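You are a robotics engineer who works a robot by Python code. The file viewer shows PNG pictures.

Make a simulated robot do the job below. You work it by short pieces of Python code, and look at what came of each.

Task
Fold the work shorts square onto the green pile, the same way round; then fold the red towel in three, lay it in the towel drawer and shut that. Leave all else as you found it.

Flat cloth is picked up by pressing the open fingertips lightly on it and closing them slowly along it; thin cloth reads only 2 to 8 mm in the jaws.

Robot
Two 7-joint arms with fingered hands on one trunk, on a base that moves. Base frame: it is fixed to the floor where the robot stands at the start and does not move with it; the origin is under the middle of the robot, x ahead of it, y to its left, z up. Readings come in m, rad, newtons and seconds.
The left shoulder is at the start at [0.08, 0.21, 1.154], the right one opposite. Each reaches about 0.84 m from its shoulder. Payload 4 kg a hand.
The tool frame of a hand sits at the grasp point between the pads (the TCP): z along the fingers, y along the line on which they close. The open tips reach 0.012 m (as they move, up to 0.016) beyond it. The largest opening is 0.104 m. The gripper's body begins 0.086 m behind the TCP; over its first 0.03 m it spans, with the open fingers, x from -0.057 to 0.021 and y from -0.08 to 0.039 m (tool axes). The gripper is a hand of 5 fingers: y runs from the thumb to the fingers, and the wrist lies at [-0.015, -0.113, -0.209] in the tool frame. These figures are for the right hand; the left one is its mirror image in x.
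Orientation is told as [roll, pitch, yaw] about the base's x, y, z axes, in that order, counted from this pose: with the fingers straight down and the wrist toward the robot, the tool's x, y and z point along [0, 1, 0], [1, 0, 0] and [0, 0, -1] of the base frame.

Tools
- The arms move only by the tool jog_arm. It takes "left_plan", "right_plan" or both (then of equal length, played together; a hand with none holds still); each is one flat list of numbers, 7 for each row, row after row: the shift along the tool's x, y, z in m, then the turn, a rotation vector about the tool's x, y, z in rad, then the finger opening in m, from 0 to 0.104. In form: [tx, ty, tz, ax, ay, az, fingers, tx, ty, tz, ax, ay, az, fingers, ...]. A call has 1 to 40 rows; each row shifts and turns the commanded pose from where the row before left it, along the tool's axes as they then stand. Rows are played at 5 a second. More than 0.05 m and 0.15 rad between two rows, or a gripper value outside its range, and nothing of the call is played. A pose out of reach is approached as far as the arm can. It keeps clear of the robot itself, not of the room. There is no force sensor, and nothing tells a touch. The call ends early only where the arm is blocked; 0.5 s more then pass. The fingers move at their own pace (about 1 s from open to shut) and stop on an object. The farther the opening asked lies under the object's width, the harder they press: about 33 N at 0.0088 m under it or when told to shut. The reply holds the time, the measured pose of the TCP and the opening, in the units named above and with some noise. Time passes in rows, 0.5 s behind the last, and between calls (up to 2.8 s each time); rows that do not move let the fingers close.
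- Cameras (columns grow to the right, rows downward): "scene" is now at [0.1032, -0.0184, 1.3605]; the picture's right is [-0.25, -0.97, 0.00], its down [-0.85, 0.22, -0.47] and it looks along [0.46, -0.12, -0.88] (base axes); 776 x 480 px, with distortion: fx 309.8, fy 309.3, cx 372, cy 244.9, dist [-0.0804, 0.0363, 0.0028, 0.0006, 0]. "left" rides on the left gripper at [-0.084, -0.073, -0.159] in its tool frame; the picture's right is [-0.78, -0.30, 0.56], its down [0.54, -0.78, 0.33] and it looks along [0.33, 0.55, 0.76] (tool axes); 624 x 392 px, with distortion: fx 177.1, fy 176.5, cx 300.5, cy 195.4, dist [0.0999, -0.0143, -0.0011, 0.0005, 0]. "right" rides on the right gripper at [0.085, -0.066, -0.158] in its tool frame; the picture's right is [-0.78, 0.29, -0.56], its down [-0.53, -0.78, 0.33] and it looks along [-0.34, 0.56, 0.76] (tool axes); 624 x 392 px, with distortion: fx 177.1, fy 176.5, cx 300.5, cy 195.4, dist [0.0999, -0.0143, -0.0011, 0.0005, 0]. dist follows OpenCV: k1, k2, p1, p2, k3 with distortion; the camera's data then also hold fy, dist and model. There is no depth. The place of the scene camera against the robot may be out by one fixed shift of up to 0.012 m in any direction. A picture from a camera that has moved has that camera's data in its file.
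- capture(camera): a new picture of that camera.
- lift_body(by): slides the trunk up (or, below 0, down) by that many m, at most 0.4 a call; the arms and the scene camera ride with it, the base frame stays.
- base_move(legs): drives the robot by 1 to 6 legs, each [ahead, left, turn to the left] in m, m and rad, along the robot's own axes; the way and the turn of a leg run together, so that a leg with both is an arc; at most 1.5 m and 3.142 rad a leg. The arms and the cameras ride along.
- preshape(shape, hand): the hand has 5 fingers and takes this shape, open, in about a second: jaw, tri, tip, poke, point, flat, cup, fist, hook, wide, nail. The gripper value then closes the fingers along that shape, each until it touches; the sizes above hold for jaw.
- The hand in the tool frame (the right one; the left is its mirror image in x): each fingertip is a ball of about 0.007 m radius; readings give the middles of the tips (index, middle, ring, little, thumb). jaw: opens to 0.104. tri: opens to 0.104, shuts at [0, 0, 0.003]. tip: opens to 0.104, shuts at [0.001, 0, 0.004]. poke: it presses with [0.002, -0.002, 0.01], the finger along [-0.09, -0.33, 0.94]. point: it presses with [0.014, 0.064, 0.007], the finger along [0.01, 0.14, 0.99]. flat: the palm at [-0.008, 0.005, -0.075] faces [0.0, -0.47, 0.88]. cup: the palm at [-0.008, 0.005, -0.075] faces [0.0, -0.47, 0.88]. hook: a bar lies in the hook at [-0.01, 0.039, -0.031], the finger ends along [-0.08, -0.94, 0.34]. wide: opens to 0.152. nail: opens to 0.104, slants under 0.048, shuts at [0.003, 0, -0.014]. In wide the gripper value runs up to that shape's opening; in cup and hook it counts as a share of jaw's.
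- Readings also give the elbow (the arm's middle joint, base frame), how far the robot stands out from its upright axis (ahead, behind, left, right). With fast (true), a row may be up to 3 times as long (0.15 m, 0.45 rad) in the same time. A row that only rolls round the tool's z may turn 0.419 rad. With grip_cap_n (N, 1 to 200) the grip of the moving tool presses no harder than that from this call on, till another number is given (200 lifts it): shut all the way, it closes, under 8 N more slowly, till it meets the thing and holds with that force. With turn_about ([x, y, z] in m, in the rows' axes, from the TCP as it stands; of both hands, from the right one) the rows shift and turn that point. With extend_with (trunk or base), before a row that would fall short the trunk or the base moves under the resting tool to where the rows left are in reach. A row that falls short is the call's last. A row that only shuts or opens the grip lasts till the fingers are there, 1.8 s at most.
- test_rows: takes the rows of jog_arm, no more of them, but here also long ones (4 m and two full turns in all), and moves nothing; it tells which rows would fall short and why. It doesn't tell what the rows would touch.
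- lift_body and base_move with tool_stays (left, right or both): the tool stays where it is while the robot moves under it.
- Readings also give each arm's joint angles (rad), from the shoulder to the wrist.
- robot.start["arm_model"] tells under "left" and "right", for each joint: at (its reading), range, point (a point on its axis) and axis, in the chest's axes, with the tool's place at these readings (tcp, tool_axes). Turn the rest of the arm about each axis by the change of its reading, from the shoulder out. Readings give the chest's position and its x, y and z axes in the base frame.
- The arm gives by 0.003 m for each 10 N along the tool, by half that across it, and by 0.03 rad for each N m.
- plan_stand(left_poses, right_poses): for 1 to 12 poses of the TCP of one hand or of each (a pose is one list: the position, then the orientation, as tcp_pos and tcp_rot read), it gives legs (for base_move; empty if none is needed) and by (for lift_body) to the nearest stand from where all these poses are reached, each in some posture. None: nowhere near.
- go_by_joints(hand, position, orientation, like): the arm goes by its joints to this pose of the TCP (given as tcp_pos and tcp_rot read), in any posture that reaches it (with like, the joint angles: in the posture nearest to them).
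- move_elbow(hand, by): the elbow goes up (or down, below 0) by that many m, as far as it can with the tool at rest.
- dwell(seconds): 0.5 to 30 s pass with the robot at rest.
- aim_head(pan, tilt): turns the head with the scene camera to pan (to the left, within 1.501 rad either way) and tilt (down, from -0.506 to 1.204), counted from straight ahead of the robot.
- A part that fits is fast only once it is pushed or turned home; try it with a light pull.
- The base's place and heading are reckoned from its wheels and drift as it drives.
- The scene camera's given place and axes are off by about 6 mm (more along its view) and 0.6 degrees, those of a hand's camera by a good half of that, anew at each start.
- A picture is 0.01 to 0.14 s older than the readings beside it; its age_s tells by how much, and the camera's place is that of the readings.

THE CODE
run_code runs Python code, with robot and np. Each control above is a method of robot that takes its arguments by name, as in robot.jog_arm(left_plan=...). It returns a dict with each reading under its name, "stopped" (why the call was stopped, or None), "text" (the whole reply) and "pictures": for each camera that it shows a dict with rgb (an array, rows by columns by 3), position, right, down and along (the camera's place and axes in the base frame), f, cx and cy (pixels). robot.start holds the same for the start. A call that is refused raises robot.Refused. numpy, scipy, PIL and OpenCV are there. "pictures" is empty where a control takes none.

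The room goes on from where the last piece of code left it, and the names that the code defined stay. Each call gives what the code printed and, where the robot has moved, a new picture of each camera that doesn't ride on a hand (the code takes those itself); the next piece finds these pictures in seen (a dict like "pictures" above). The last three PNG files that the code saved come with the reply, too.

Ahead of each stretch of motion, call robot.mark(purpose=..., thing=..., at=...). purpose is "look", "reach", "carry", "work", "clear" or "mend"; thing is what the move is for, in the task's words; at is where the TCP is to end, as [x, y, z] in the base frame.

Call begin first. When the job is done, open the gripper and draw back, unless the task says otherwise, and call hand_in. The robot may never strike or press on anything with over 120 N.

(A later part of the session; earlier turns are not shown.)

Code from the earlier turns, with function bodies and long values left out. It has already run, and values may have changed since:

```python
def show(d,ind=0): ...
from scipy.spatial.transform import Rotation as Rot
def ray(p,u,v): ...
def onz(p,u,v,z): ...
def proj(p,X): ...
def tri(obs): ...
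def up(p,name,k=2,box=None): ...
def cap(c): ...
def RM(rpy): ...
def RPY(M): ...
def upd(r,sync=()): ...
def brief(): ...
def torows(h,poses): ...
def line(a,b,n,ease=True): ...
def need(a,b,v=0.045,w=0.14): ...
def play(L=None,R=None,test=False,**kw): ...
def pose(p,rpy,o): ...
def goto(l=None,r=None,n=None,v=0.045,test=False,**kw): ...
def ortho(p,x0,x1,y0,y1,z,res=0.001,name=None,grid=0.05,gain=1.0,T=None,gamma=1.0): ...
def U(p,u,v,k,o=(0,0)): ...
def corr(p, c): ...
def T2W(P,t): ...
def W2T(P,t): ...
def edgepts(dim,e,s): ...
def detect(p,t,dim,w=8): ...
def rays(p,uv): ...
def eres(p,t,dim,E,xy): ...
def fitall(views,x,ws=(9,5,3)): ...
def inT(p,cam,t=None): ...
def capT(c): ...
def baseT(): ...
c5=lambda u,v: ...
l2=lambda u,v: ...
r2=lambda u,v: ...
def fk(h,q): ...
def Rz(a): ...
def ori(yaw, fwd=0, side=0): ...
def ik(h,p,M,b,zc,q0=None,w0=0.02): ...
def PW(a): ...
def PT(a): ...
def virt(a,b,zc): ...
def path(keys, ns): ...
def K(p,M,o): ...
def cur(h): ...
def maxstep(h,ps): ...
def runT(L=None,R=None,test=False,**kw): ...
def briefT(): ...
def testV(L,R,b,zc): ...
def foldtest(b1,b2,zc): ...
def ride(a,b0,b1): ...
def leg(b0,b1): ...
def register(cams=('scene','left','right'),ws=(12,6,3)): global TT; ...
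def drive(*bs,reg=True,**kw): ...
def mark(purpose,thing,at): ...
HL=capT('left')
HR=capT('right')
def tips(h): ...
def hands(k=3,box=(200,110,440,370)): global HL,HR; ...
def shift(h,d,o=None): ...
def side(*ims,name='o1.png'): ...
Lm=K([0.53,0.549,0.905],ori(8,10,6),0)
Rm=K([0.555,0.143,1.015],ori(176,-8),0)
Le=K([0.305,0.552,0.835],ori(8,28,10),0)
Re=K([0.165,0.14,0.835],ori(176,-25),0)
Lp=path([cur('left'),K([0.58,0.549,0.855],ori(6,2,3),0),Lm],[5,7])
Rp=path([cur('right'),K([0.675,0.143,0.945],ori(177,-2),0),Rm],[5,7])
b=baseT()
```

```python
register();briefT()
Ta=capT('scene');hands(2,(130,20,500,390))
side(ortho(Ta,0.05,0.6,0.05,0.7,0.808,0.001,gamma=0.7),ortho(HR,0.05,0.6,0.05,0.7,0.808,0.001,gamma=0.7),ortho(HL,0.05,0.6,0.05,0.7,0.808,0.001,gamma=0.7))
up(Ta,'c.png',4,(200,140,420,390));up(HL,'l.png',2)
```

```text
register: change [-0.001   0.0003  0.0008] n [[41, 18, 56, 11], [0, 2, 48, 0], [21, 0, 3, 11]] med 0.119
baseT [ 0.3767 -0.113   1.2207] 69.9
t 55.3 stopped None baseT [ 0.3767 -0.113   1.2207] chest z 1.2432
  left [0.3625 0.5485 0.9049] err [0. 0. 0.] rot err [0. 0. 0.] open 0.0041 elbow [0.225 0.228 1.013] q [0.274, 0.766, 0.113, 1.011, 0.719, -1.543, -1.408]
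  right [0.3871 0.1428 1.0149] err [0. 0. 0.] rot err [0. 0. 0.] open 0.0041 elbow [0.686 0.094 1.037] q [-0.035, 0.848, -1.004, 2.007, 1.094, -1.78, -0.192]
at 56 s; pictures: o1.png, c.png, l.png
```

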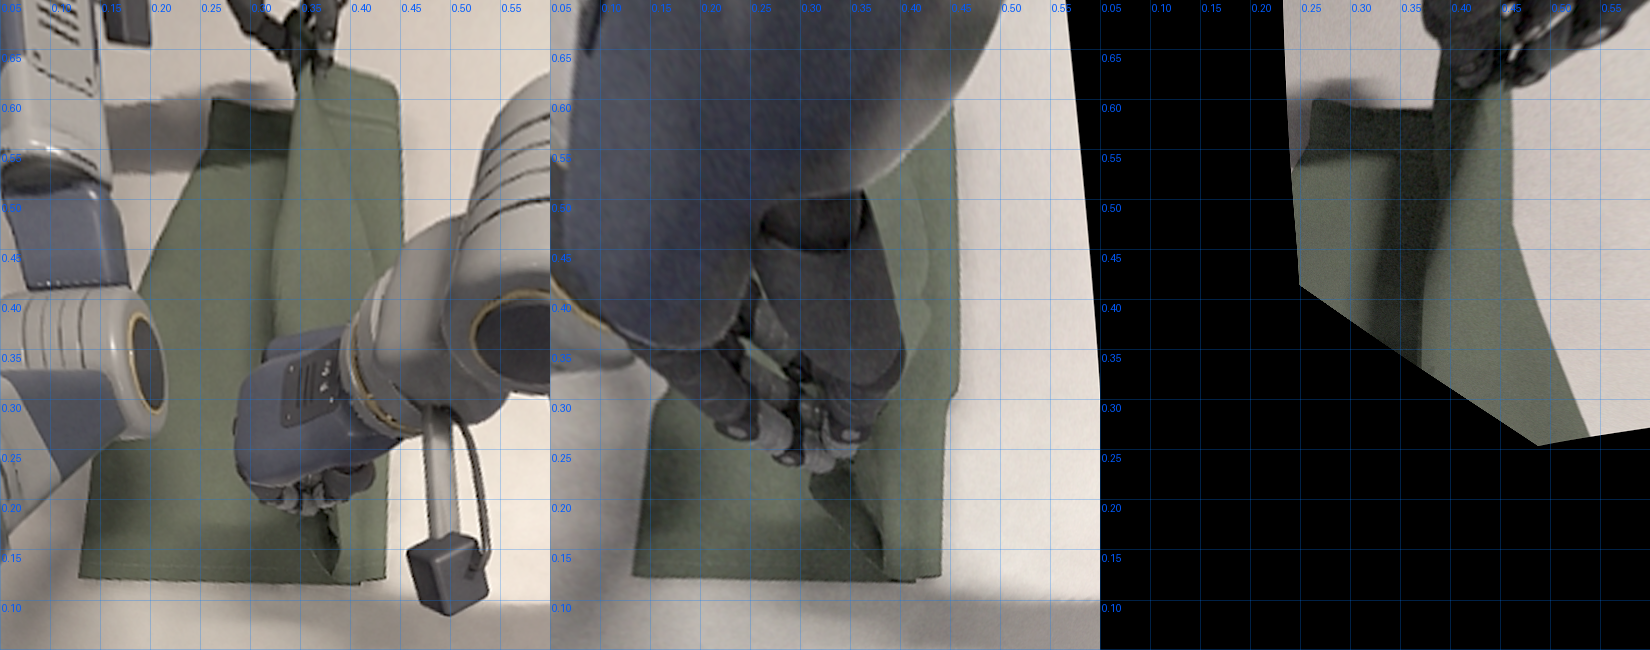

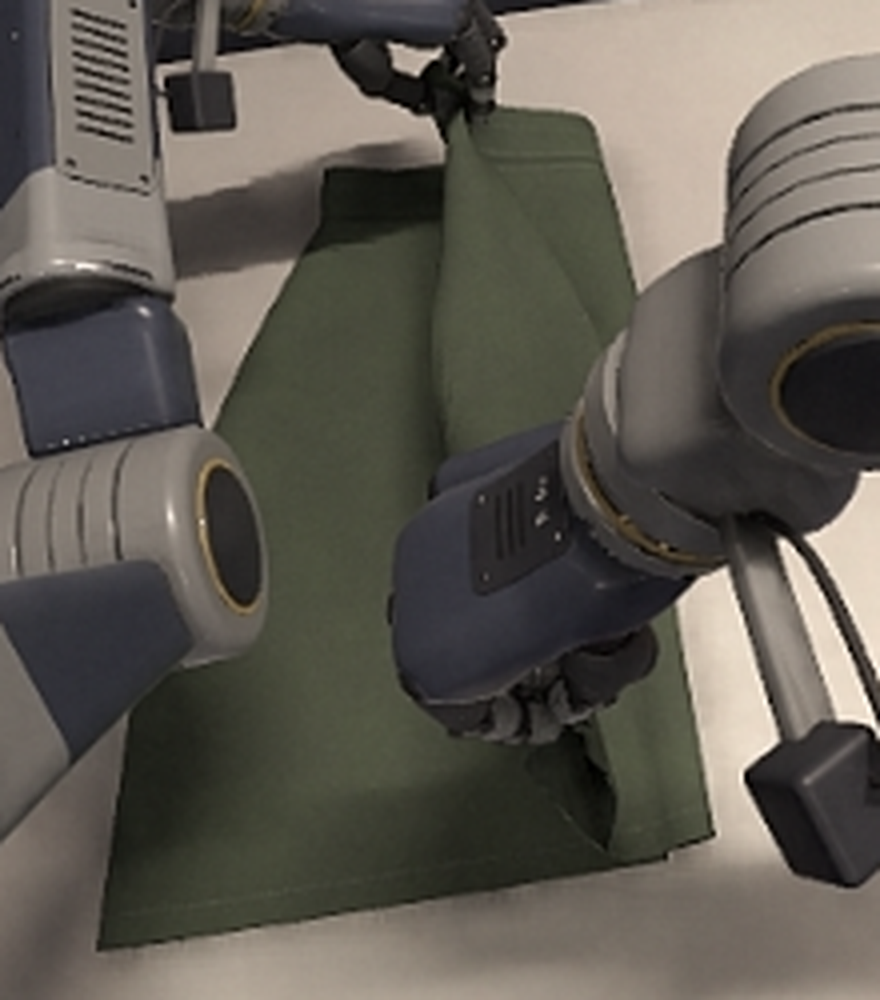

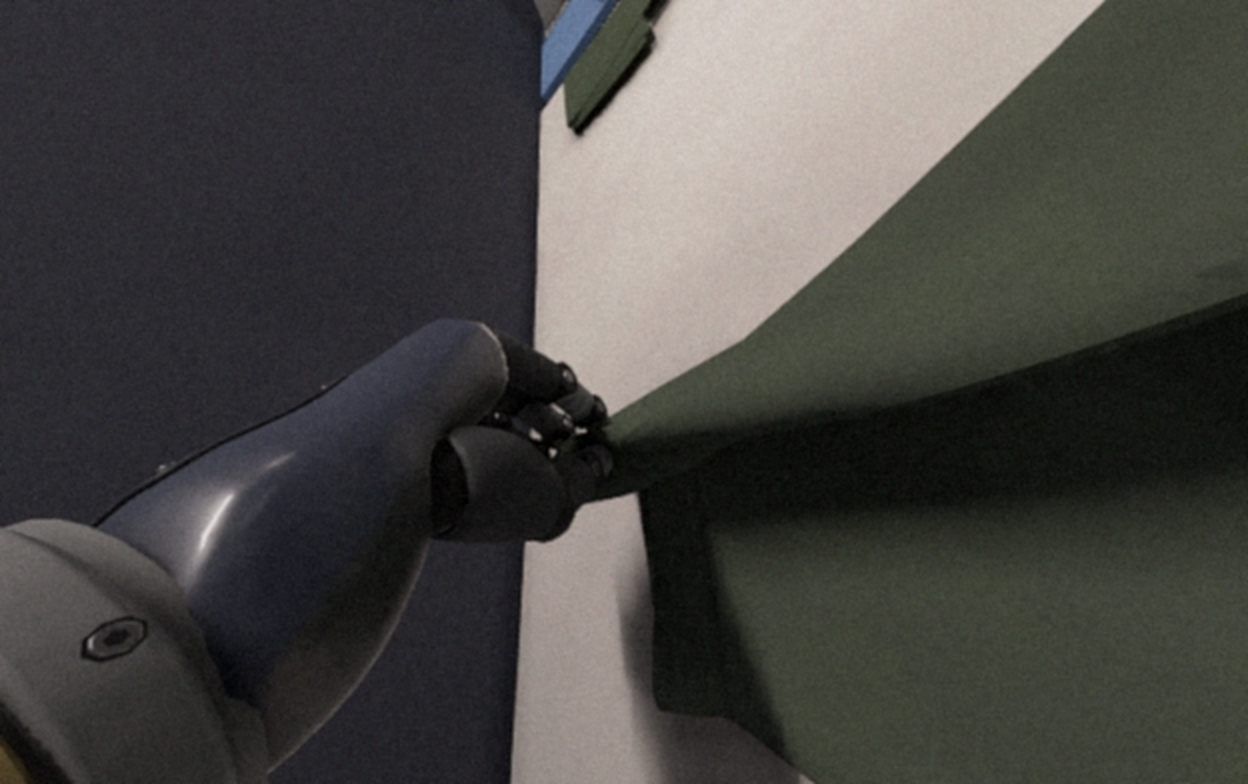

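```python
mark('work','work shorts',[0.17,0.142,0.83])
Lp=path([cur('left'),K([0.335,0.553,0.88],ori(8,20,8),0),K([0.315,0.557,0.845],ori(8,28,10),0)],[5,5])
Rp=path([cur('right'),K([0.275,0.143,0.94],ori(176,-17),0),K([0.185,0.142,0.85],ori(176,-25),0)],[5,5])
runT(Lp,Rp)
Ta=capT('scene');hands(2,(130,20,500,390))
side(ortho(Ta,0.05,0.6,0.05,0.7,0.812,0.001,gamma=0.7),ortho(HR,0.05,0.6,0.05,0.7,0.812,0.001,gamma=0.7),ortho(HL,0.05,0.6,0.05,0.7,0.812,0.001,gamma=0.7))
```

```text
t 60.3 stopped None baseT [ 0.3768 -0.113   1.2207] chest z 1.2427
  left [0.3153 0.5564 0.8446] err [ 0.0003 -0.0006 -0.0004] rot err [ 0.004 -0.001  0.003] open 0.004 elbow [0.074 0.217 1.044] q [0.909, 0.873, -1.138, 0.733, 2.025, -1.093, -1.833]
  right [0.1853 0.1418 0.8503] err [ 0.0003 -0.0002  0.0003] rot err [-0.     0.004 -0.001] open 0.0041 elbow [0.5   0.116 1.071] q [-0.855, 0.988, -1.134, 1.026, 0.881, -1.379, -0.11]
at 60 s; pictures: scene, h.png, o1.png
```

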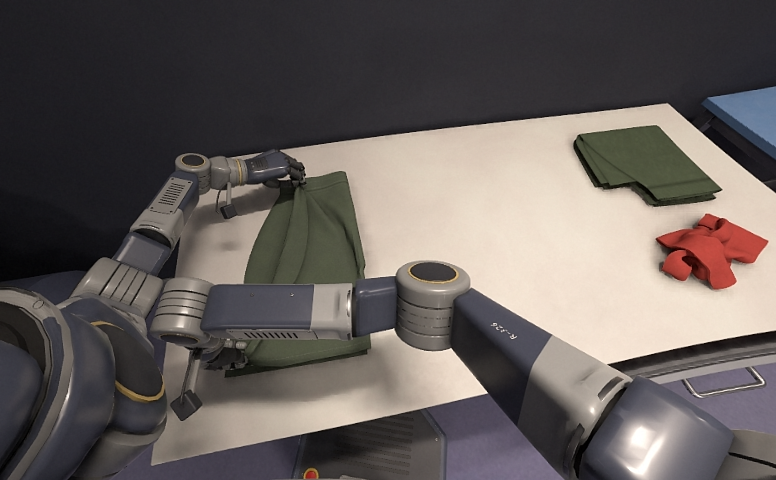

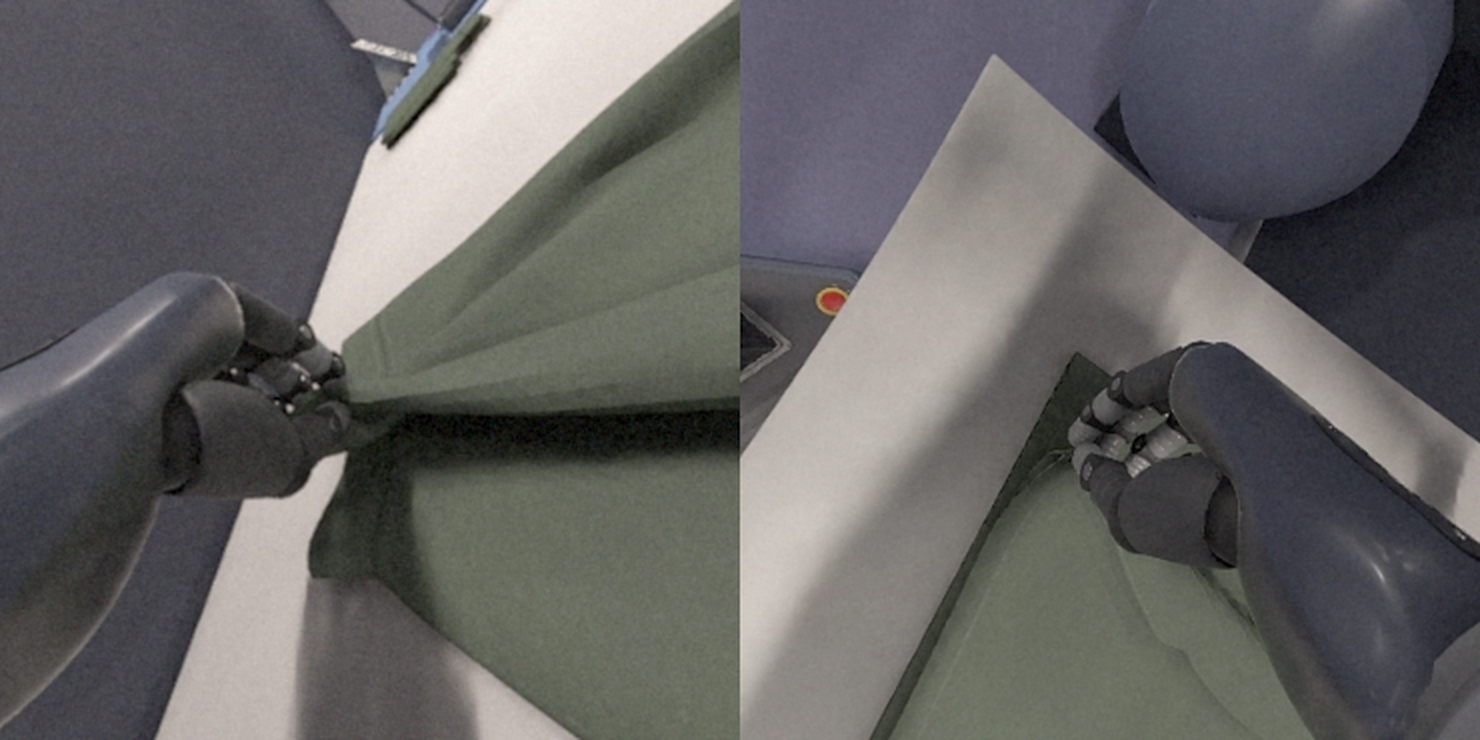

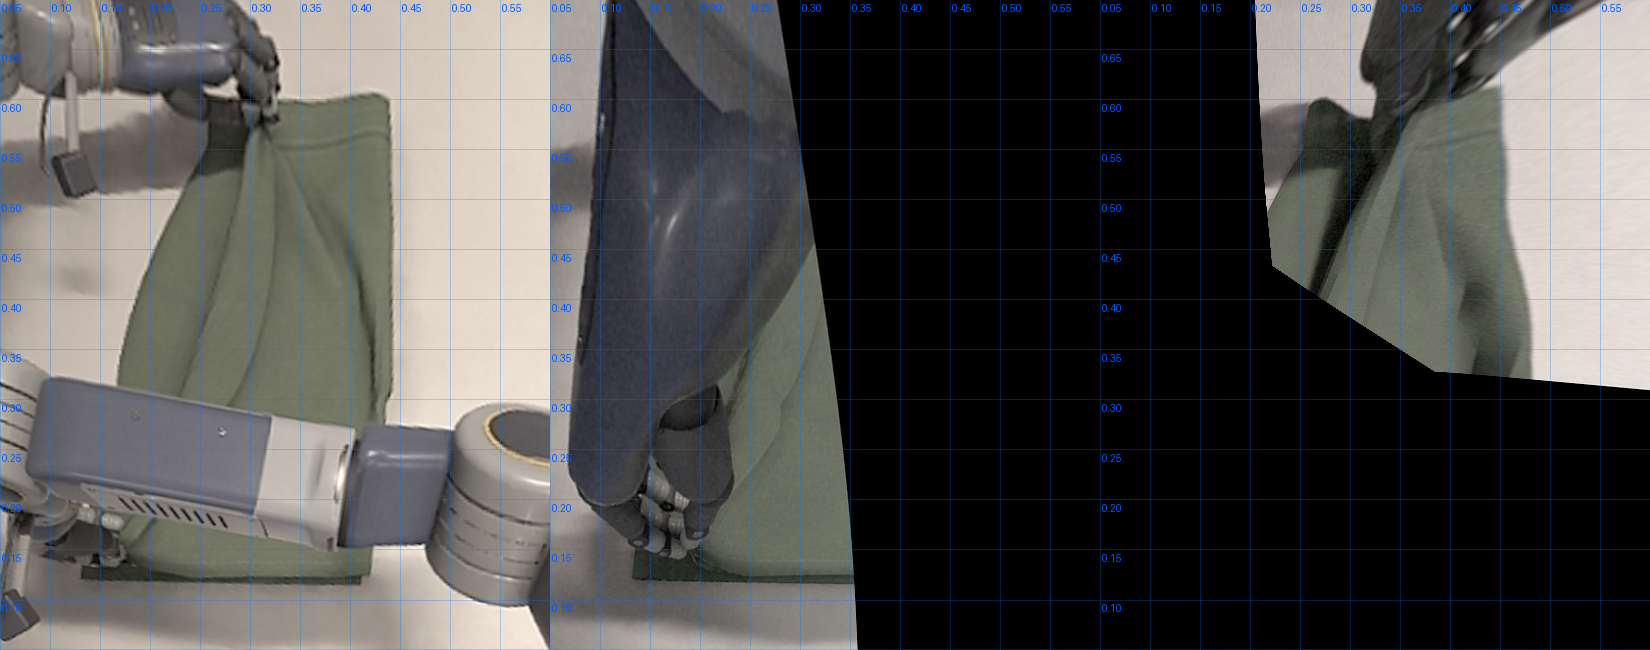

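```python
mark('work','work shorts',[0.173,0.137,0.83])
L1=K([0.31,0.557,0.832],ori(8,28,10),0);R1=K([0.173,0.137,0.83],ori(176,-25),0)
runT(path([cur('left'),L1],[3]),path([cur('right'),R1],[3]))
mark('clear','work shorts',[0.2,0.13,0.92])
Lp=path([L1,K([0.305,0.557,0.838],ori(8,25,10),0.03),K([0.27,0.557,0.852],ori(8,20,10),0.05),K([0.22,0.55,0.91],ori(25,10,5),0.05)],[4,3,4])
Rp=path([R1,K([0.168,0.137,0.836],ori(176,-22),0.03),K([0.15,0.135,0.855],ori(176,-15),0.05),K([0.19,0.115,0.92],ori(170,0),0.05)],[4,3,4])
runT(Lp,Rp)
Ta=capT('scene');hands(2,(130,20,500,390))
side(ortho(Ta,0.05,0.6,0.05,0.7,0.812,0.001,gamma=0.7),ortho(HR,0.05,0.6,0.05,0.7,0.812,0.001,gamma=0.7),ortho(HL,0.05,0.6,0.05,0.7,0.812,0.001,gamma=0.7))
```

```text
t 61.8 stopped None baseT [ 0.3768 -0.113   1.2207] chest z 1.2429
  left [0.3103 0.5568 0.8318] err [ 0.0003 -0.0002 -0.0002] rot err [ 0.004 -0.002  0.005] open 0.004 elbow [0.076 0.219 1.045] q [0.892, 0.876, -1.152, 0.672, 2.066, -1.1, -1.888]
  right [0.173  0.1372 0.8301] err [-0.      0.0002  0.0001] rot err [-0.     0.004 -0.001] open 0.0041 elbow [0.488 0.108 1.069] q [-0.915, 0.979, -1.131, 0.939, 0.876, -1.318, -0.12]
t 64.5 stopped None baseT [ 0.3768 -0.113   1.2207] chest z 1.2435
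  left [0.2196 0.5503 0.91  ] err [-0.0004  0.0003  0.    ] rot err [ 0.     0.003 -0.005] open 0.0496 elbow [-0.004  0.195  1.103] q [1.203, 1.094, -1.389, 1.141, 1.731, -0.981, -1.122]
  right [0.1894 0.1148 0.9207] err [-0.0006 -0.0002  0.0007] rot err [-0.002 -0.005 -0.003] open 0.0476 elbow [0.585 0.092 1.02 ] q [-0.531, 0.759, -1.15, 1.623, 0.67, -1.248, 0.075]
at 64 s; pictures: scene, h.png, o1.png
```

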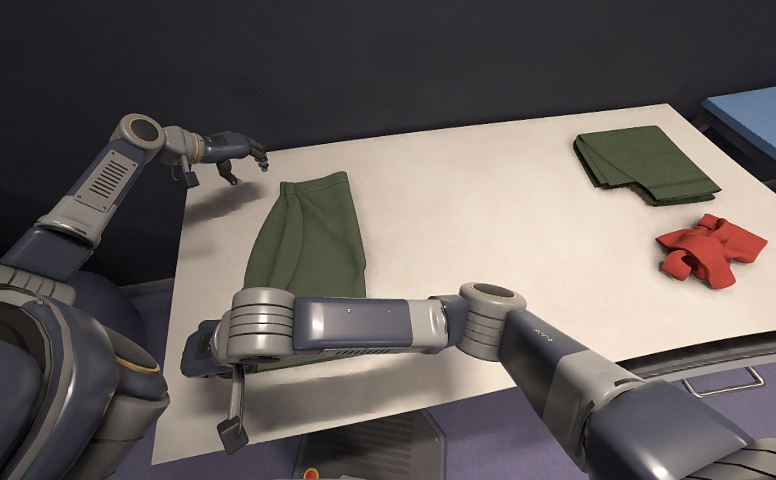

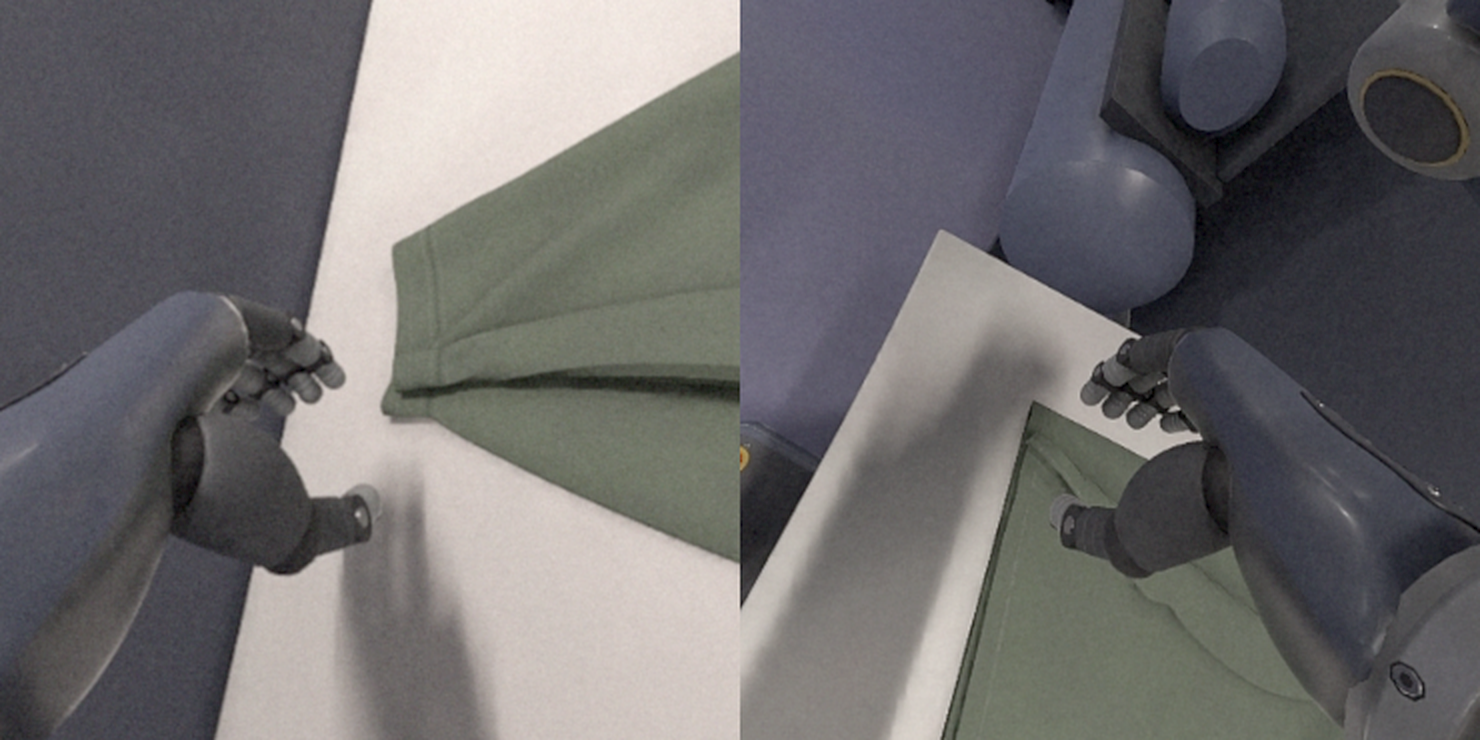

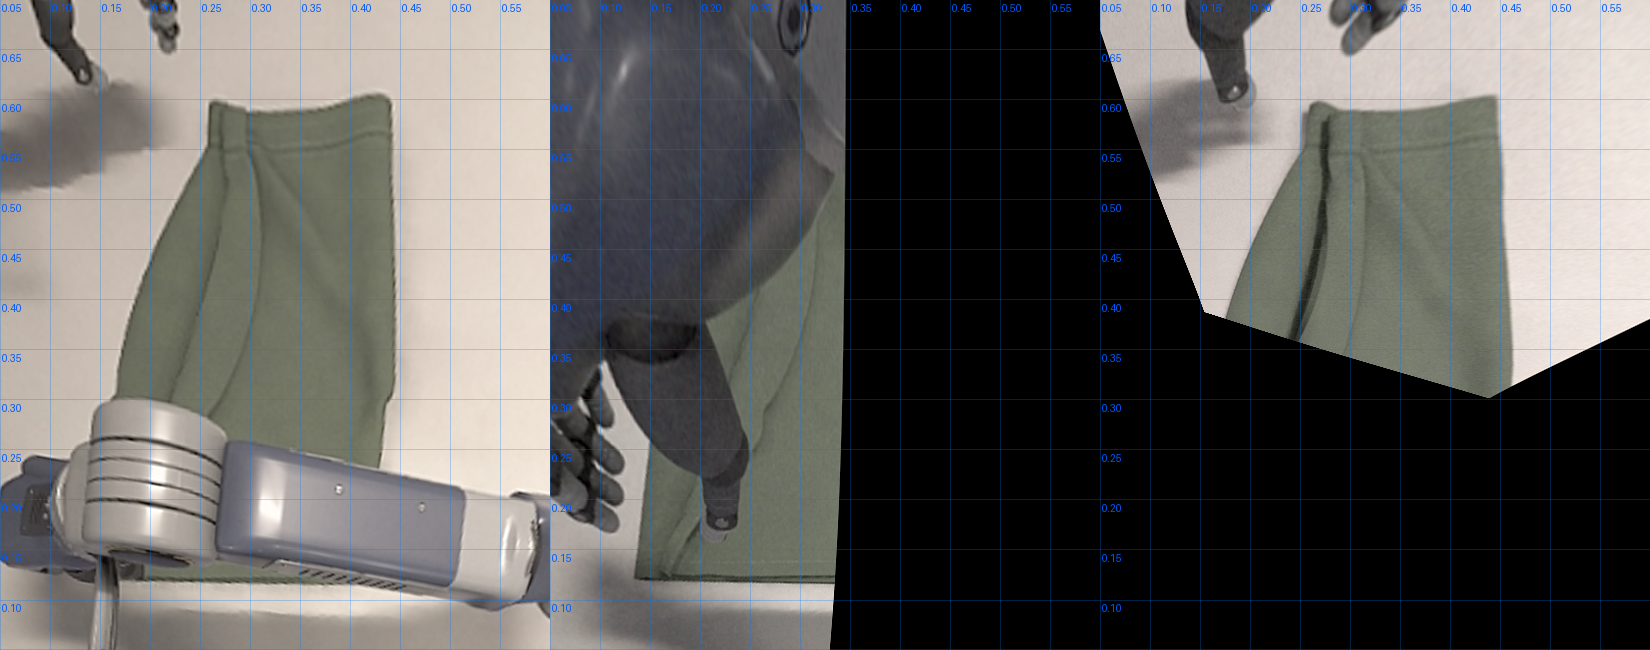

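```python
def attip(h,tip,M,o,k=(0,1)):
    # TCP pose that puts the mean of fingertips k at tip; jaw geometry
    y=0.0075+o/2;s=1 if h=='right' else -1
    F=np.array([[0.006*s,y,0.0035],[-0.011*s,y,0.004],[-0.028*s,y,0],[-0.043*s,y,-0.013],[0,-y,0.0025]])
    return K(np.array(tip)-M@F[list(k)].mean(0),M,o)
mark('mend','work shorts',[0.27,0.37,0.87])
Ms=ori(-8,-16,0)
Lh=attip('left',[0.335,0.375,0.865],Ms,0.10)
Rh=K([0.56,0.33,0.93],ori(130,0),0.06)
Lp=path([cur('left'),Lh],[12]);Rp=path([cur('right'),K([0.42,0.16,0.94],ori(155),0.05),Rh],[7,5])
runT(Lp,Rp,test=True);runT(Lp,Rp)
def look(x0=0.05,x1=0.6,y0=0.05,y1=0.7,z=0.815,res=0.001,cams=('scene','left','right')):
    global Ta,HL,HR
    Ta=capT('scene');HL=capT('left');HR=capT('right');d=dict(scene=Ta,left=HL,right=HR)
    side(*[ortho(d[c],x0,x1,y0,y1,z,res,gamma=0.7) for c in cams])
look();up(HL,'l.png',2);up(HR,'r.png',2)
```

```text
(np.float64(0.0226), np.float64(0.091)) (np.float64(0.0587), np.float64(0.117))
every row is in reach
left fingertips at the last pose, as now bent (base frame): [[-0.446, 0.521, 0.872], [-0.445, 0.538, 0.872], [-0.442, 0.555, 0.874], [-0.435, 0.569, 0.886], [-0.508, 0.532, 0.891]]
right fingertips at the last pose, as now bent (base frame): [[-0.22, 0.514, 0.927], [-0.208, 0.526, 0.927], [-0.196, 0.537, 0.931], [-0.187, 0.55, 0.943], [-0.172, 0.471, 0.928]]
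Traceback (most recent call last):
  File "code34", line 11, in <module>
    runT(Lp,Rp,test=True);runT(Lp,Rp)
                          ~~~~^^^^^^^
  File "code13", line 20, in runT
    r=play(L,R,test=test,**kw)
  File "code5", line 42, in play
    r=robot.jog_arm(**a,**kw);upd(r)
Refused: row 9 steps farther than a row can; nothing moved
at 64 s; pictures: scene
```

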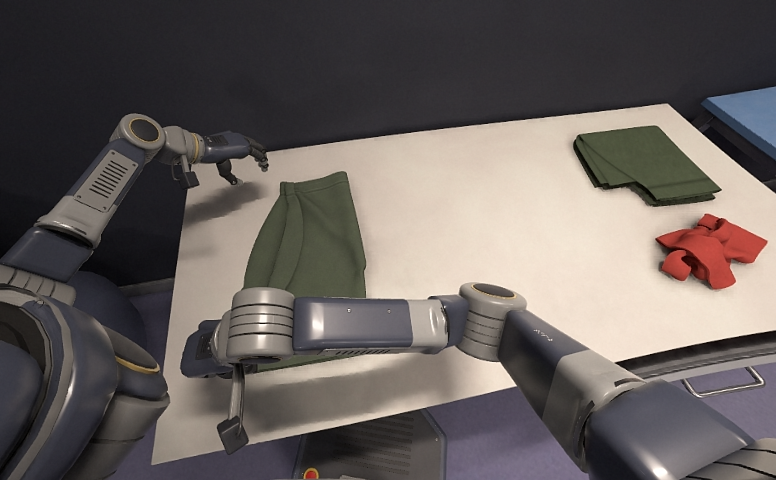

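```python
def auto(Lk=None,Rk=None,v=0.04,w=0.12,nmin=None):
    ks=[(h,[cur(h)]+k) for h,k in(('left',Lk),('right',Rk)) if k]
    m=len(ks[0][1])-1
    ns=np.array([max(max(np.linalg.norm(k[i+1][0]-k[i][0])/v,Rot.from_matrix(k[i][1].T@k[i+1][1]).magnitude()/w,1) for h,k in ks) for i in range(m)])
    for f in np.arange(1,3,0.05):
        n=np.ceil(ns*f).astype(int)
        if nmin is not None:n=np.maximum(n,nmin)
        out={h:path(k,n) for h,k in ks}
        if all(a<0.049 and b<0.148 for a,b in[maxstep(h,[PW(x) for x in p]) for h,p in out.items()]):break
    return out.get('left'),out.get('right')
def look(x0=0.05,x1=0.6,y0=0.05,y1=0.7,z=0.815,res=0.001,cams=('scene','left','right')):
    global Ta,HL,HR
    Ta=capT('scene');HL=capT('left');HR=capT('right');d=dict(scene=Ta,left=HL,right=HR)
    side(*[ortho(d[c],x0,x1,y0,y1,z,res,gamma=0.7) for c in cams])
Lp,Rp=auto([K([0.24,0.48,0.905],ori(12,-2,2),0.08),Lh],[K([0.42,0.16,0.94],ori(155),0.05),Rh])
runT(Lp,Rp)
look();up(HL,'l.png',2);up(HR,'r.png',2)
```

```text
t 67.7 stopped None baseT [ 0.3768 -0.113   1.2207] chest z 1.2431
  left [0.2809 0.38   0.8845] err [-0.     -0.0001  0.    ] rot err [-0.     0.001 -0.004] open 0.0974 elbow [-0.008  0.22   1.146] q [1.145, 1.232, -1.71, 1.62, 1.508, -1.215, -0.906]
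  right [0.5601 0.3292 0.931 ] err [ 0.0001 -0.0008  0.001 ] rot err [ 0.    -0.002  0.003] open 0.0599 elbow [0.747 0.002 1.003] q [0.475, 0.681, -1.009, 1.669, 0.831, -1.377, -0.319]
at 68 s; pictures: scene, o1.png, l.png, r.png
```

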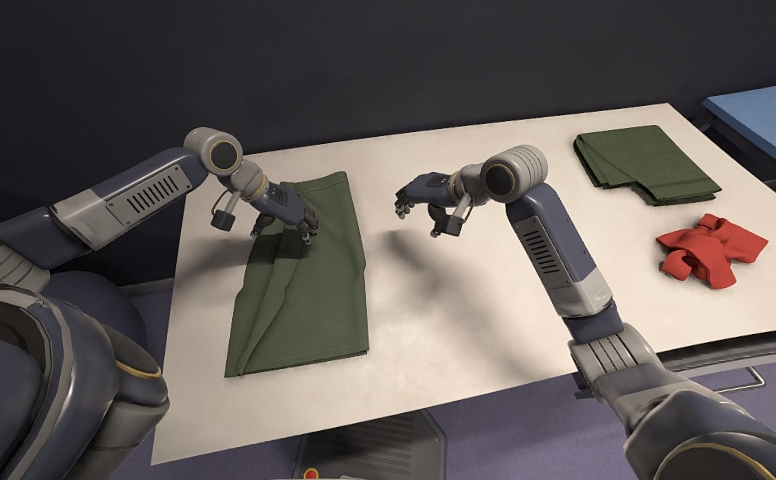

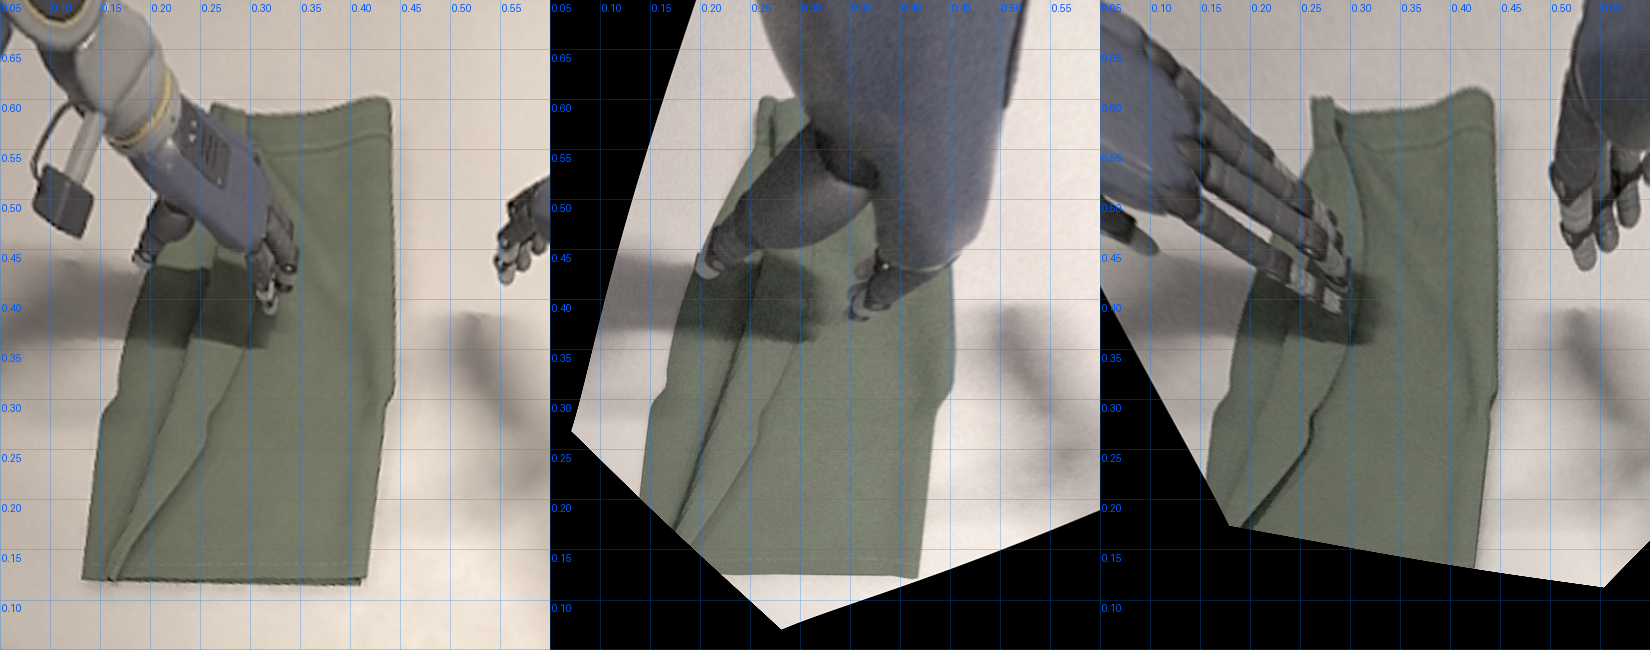

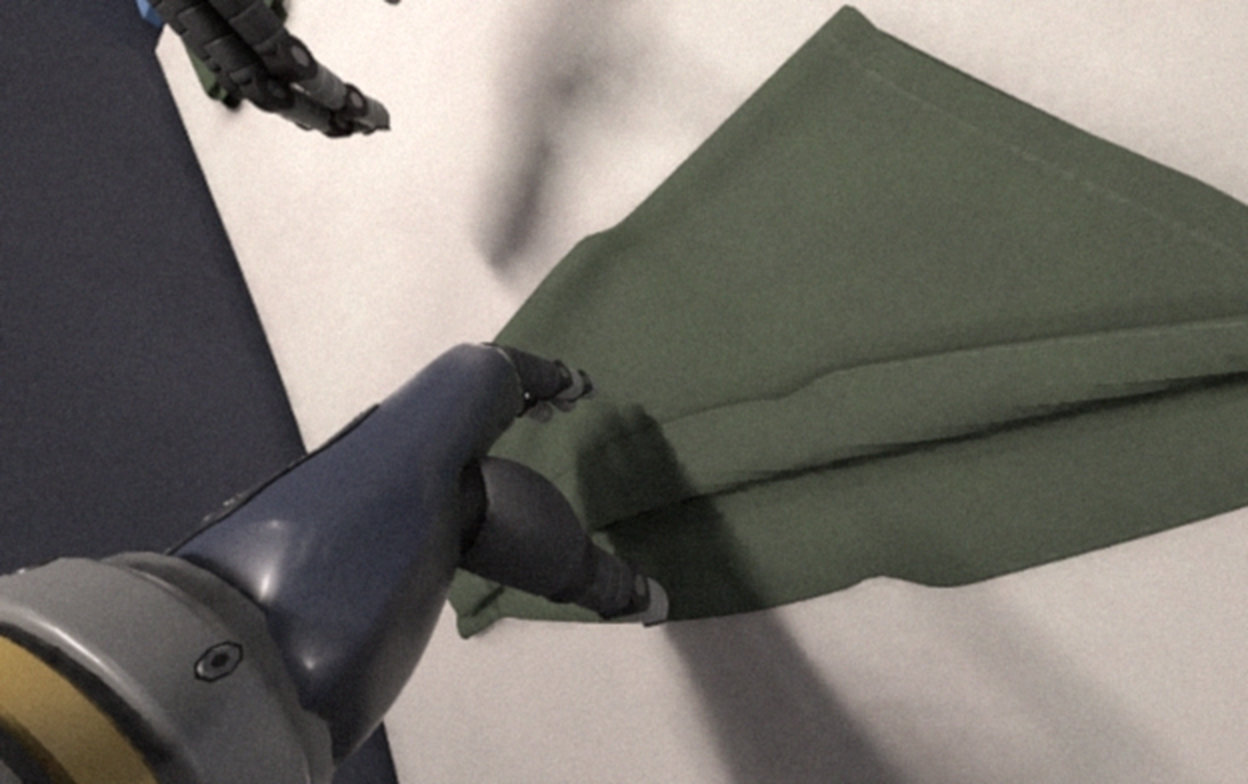

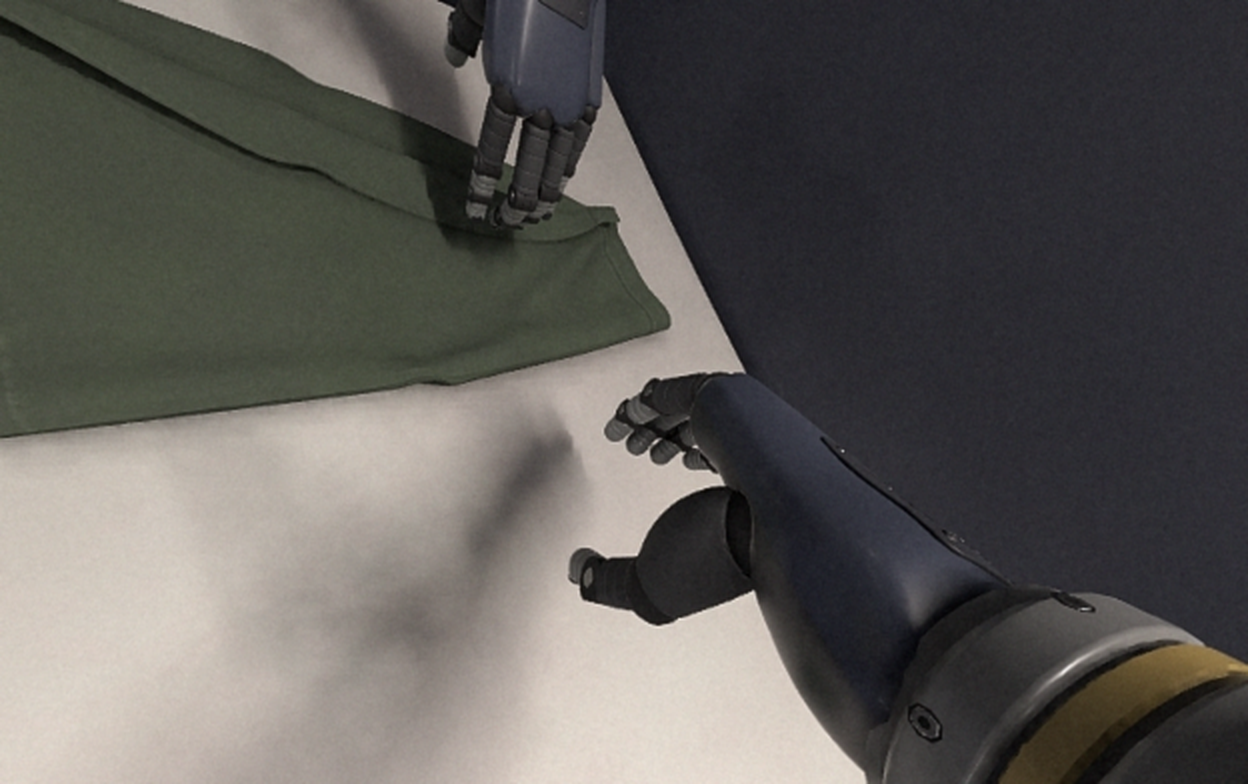

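```python
mark('mend','work shorts',[0.09,0.38,0.84])
Ms=ori(-14,-18,0);Mh=ori(150,-15,0)
Lp,Rp=auto([attip('left',[0.322,0.33,0.835],Ms,0.10),attip('left',[0.315,0.33,0.8165],Ms,0.10)],[attip('right',[0.42,0.335,0.86],Mh,0.06),attip('right',[0.417,0.335,0.8125],Mh,0.06)],v=0.03,nmin=[3,4])
runT(Lp,Rp);print(tips('left')[:2],tips('right')[:2])
Lp=path([cur('left'),attip('left',[0.235,0.348,0.8165],Ms,0.10)],[7])
runT(L=Lp);print(tips('left')[:2])
look();up(HL,'l.png',2)
```

```text
t 69.9 stopped None baseT [ 0.3768 -0.113   1.2207] chest z 1.2435
  left [0.2625 0.3409 0.8382] err [-0.      0.0004  0.0004] rot err [-0.    -0.002  0.001] open 0.0974 elbow [-0.019  0.198  1.132] q [1.234, 1.169, -1.866, 1.682, 1.412, -1.152, -0.997]
  right [0.4459 0.3145 0.8266] err [-0.0004 -0.0007  0.0008] rot err [-0.002 -0.003 -0.003] open 0.0598 elbow [0.698 0.072 1.022] q [0.045, 0.768, -1.147, 1.286, 0.827, -1.283, -0.393]
[[0.3106 0.3224 0.8174]
 [0.3169 0.338  0.8167]] [[0.4132 0.327  0.8133]
 [0.4214 0.3416 0.8129]]
t 71.6 stopped None baseT [ 0.3768 -0.113   1.2207] chest z 1.2436
  left [0.1832 0.3585 0.8382] err [0.0007 0.     0.0004] rot err [-0.002 -0.003  0.001] open 0.0974 elbow [-0.046  0.16   1.143] q [1.396, 1.21, -1.855, 1.593, 1.518, -1.197, -1.271]
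  right [0.446  0.3143 0.8266] err [-0.0003 -0.001   0.0008] rot err [-0.002 -0.003 -0.003] open 0.0602 elbow [0.698 0.071 1.022] q [0.047, 0.766, -1.147, 1.286, 0.827, -1.283, -0.393]
[[0.2314 0.34   0.8175]
 [0.2376 0.3556 0.8168]]
at 72 s; pictures: scene, o1.png, l.png
```

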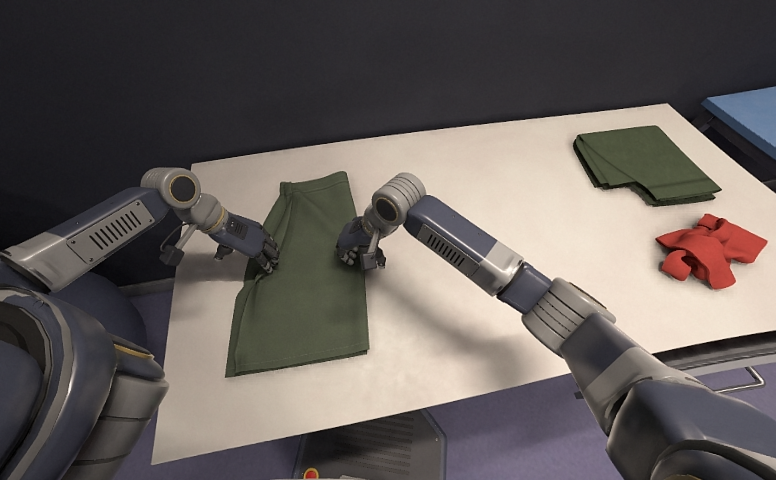

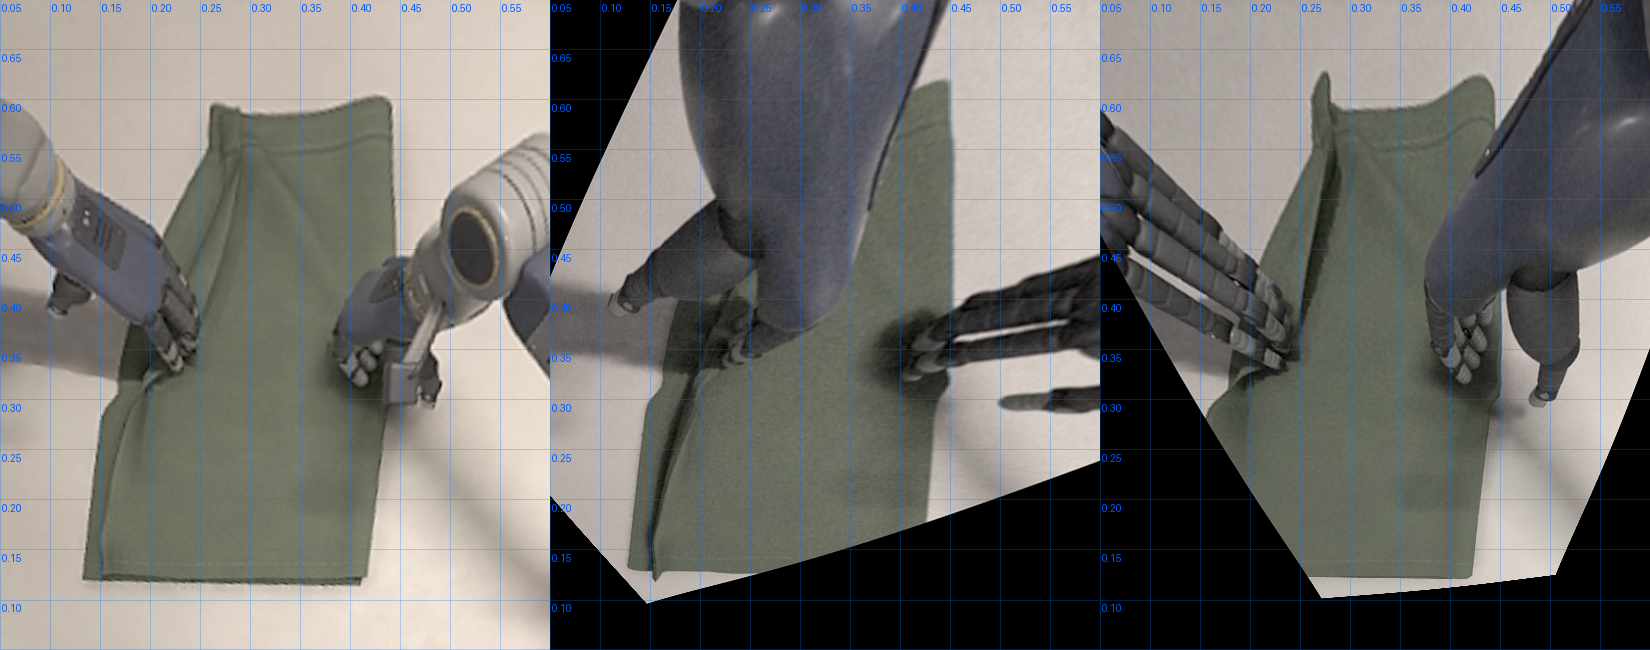

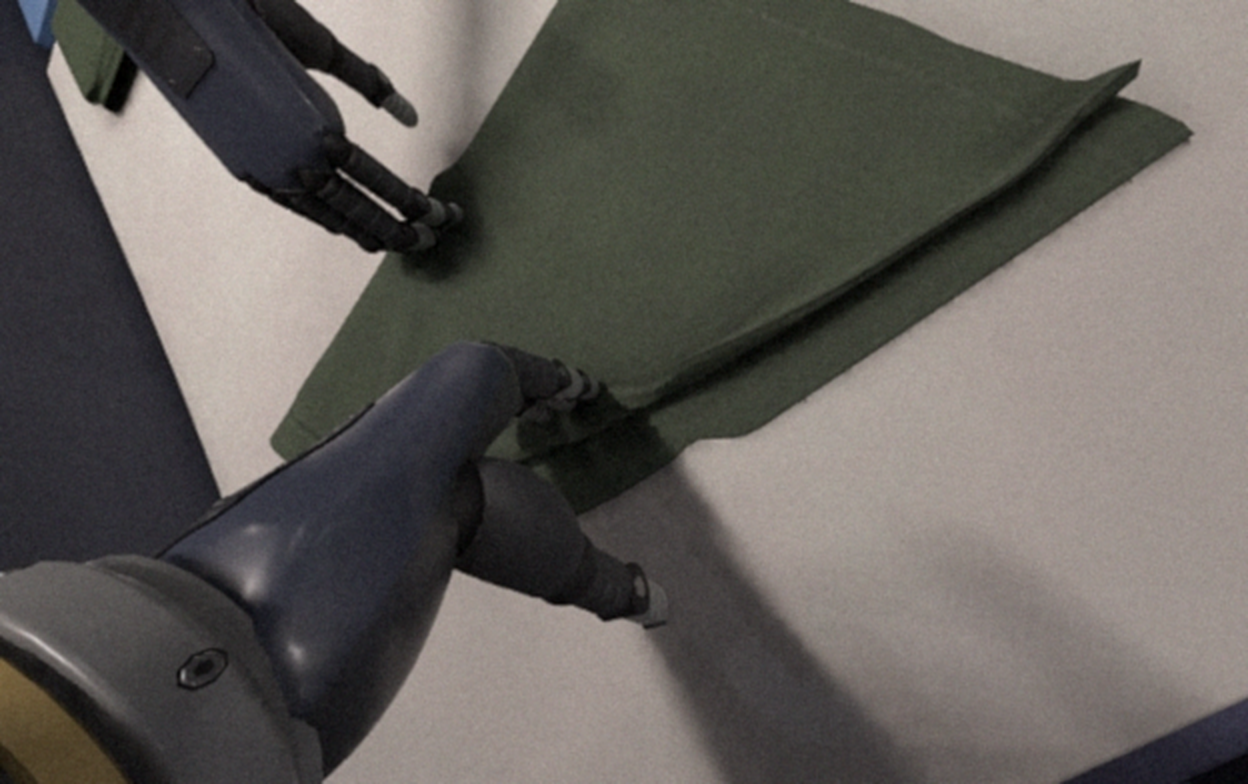

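```python
Lp=path([cur('left'),attip('left',[0.165,0.37,0.8165],Ms,0.10),attip('left',[0.135,0.385,0.835],Ms,0.10)],[6,3])
runT(L=Lp)
look();up(HL,'l.png',2)
```

```text
t 73.8 stopped None baseT [ 0.3768 -0.113   1.2207] chest z 1.2437
  left [0.083  0.3953 0.8566] err [ 0.0005 -0.0002  0.0003] rot err [-0.002 -0.003  0.001] open 0.0972 elbow [-0.059  0.145  1.162] q [1.463, 1.281, -1.772, 1.353, 1.667, -1.316, -1.604]
  right [0.4459 0.3144 0.8268] err [-0.0004 -0.0008  0.001 ] rot err [-0.002 -0.003 -0.003] open 0.0601 elbow [0.698 0.071 1.022] q [0.047, 0.766, -1.147, 1.286, 0.827, -1.283, -0.393]
at 74 s; pictures: scene, o1.png, l.png
```

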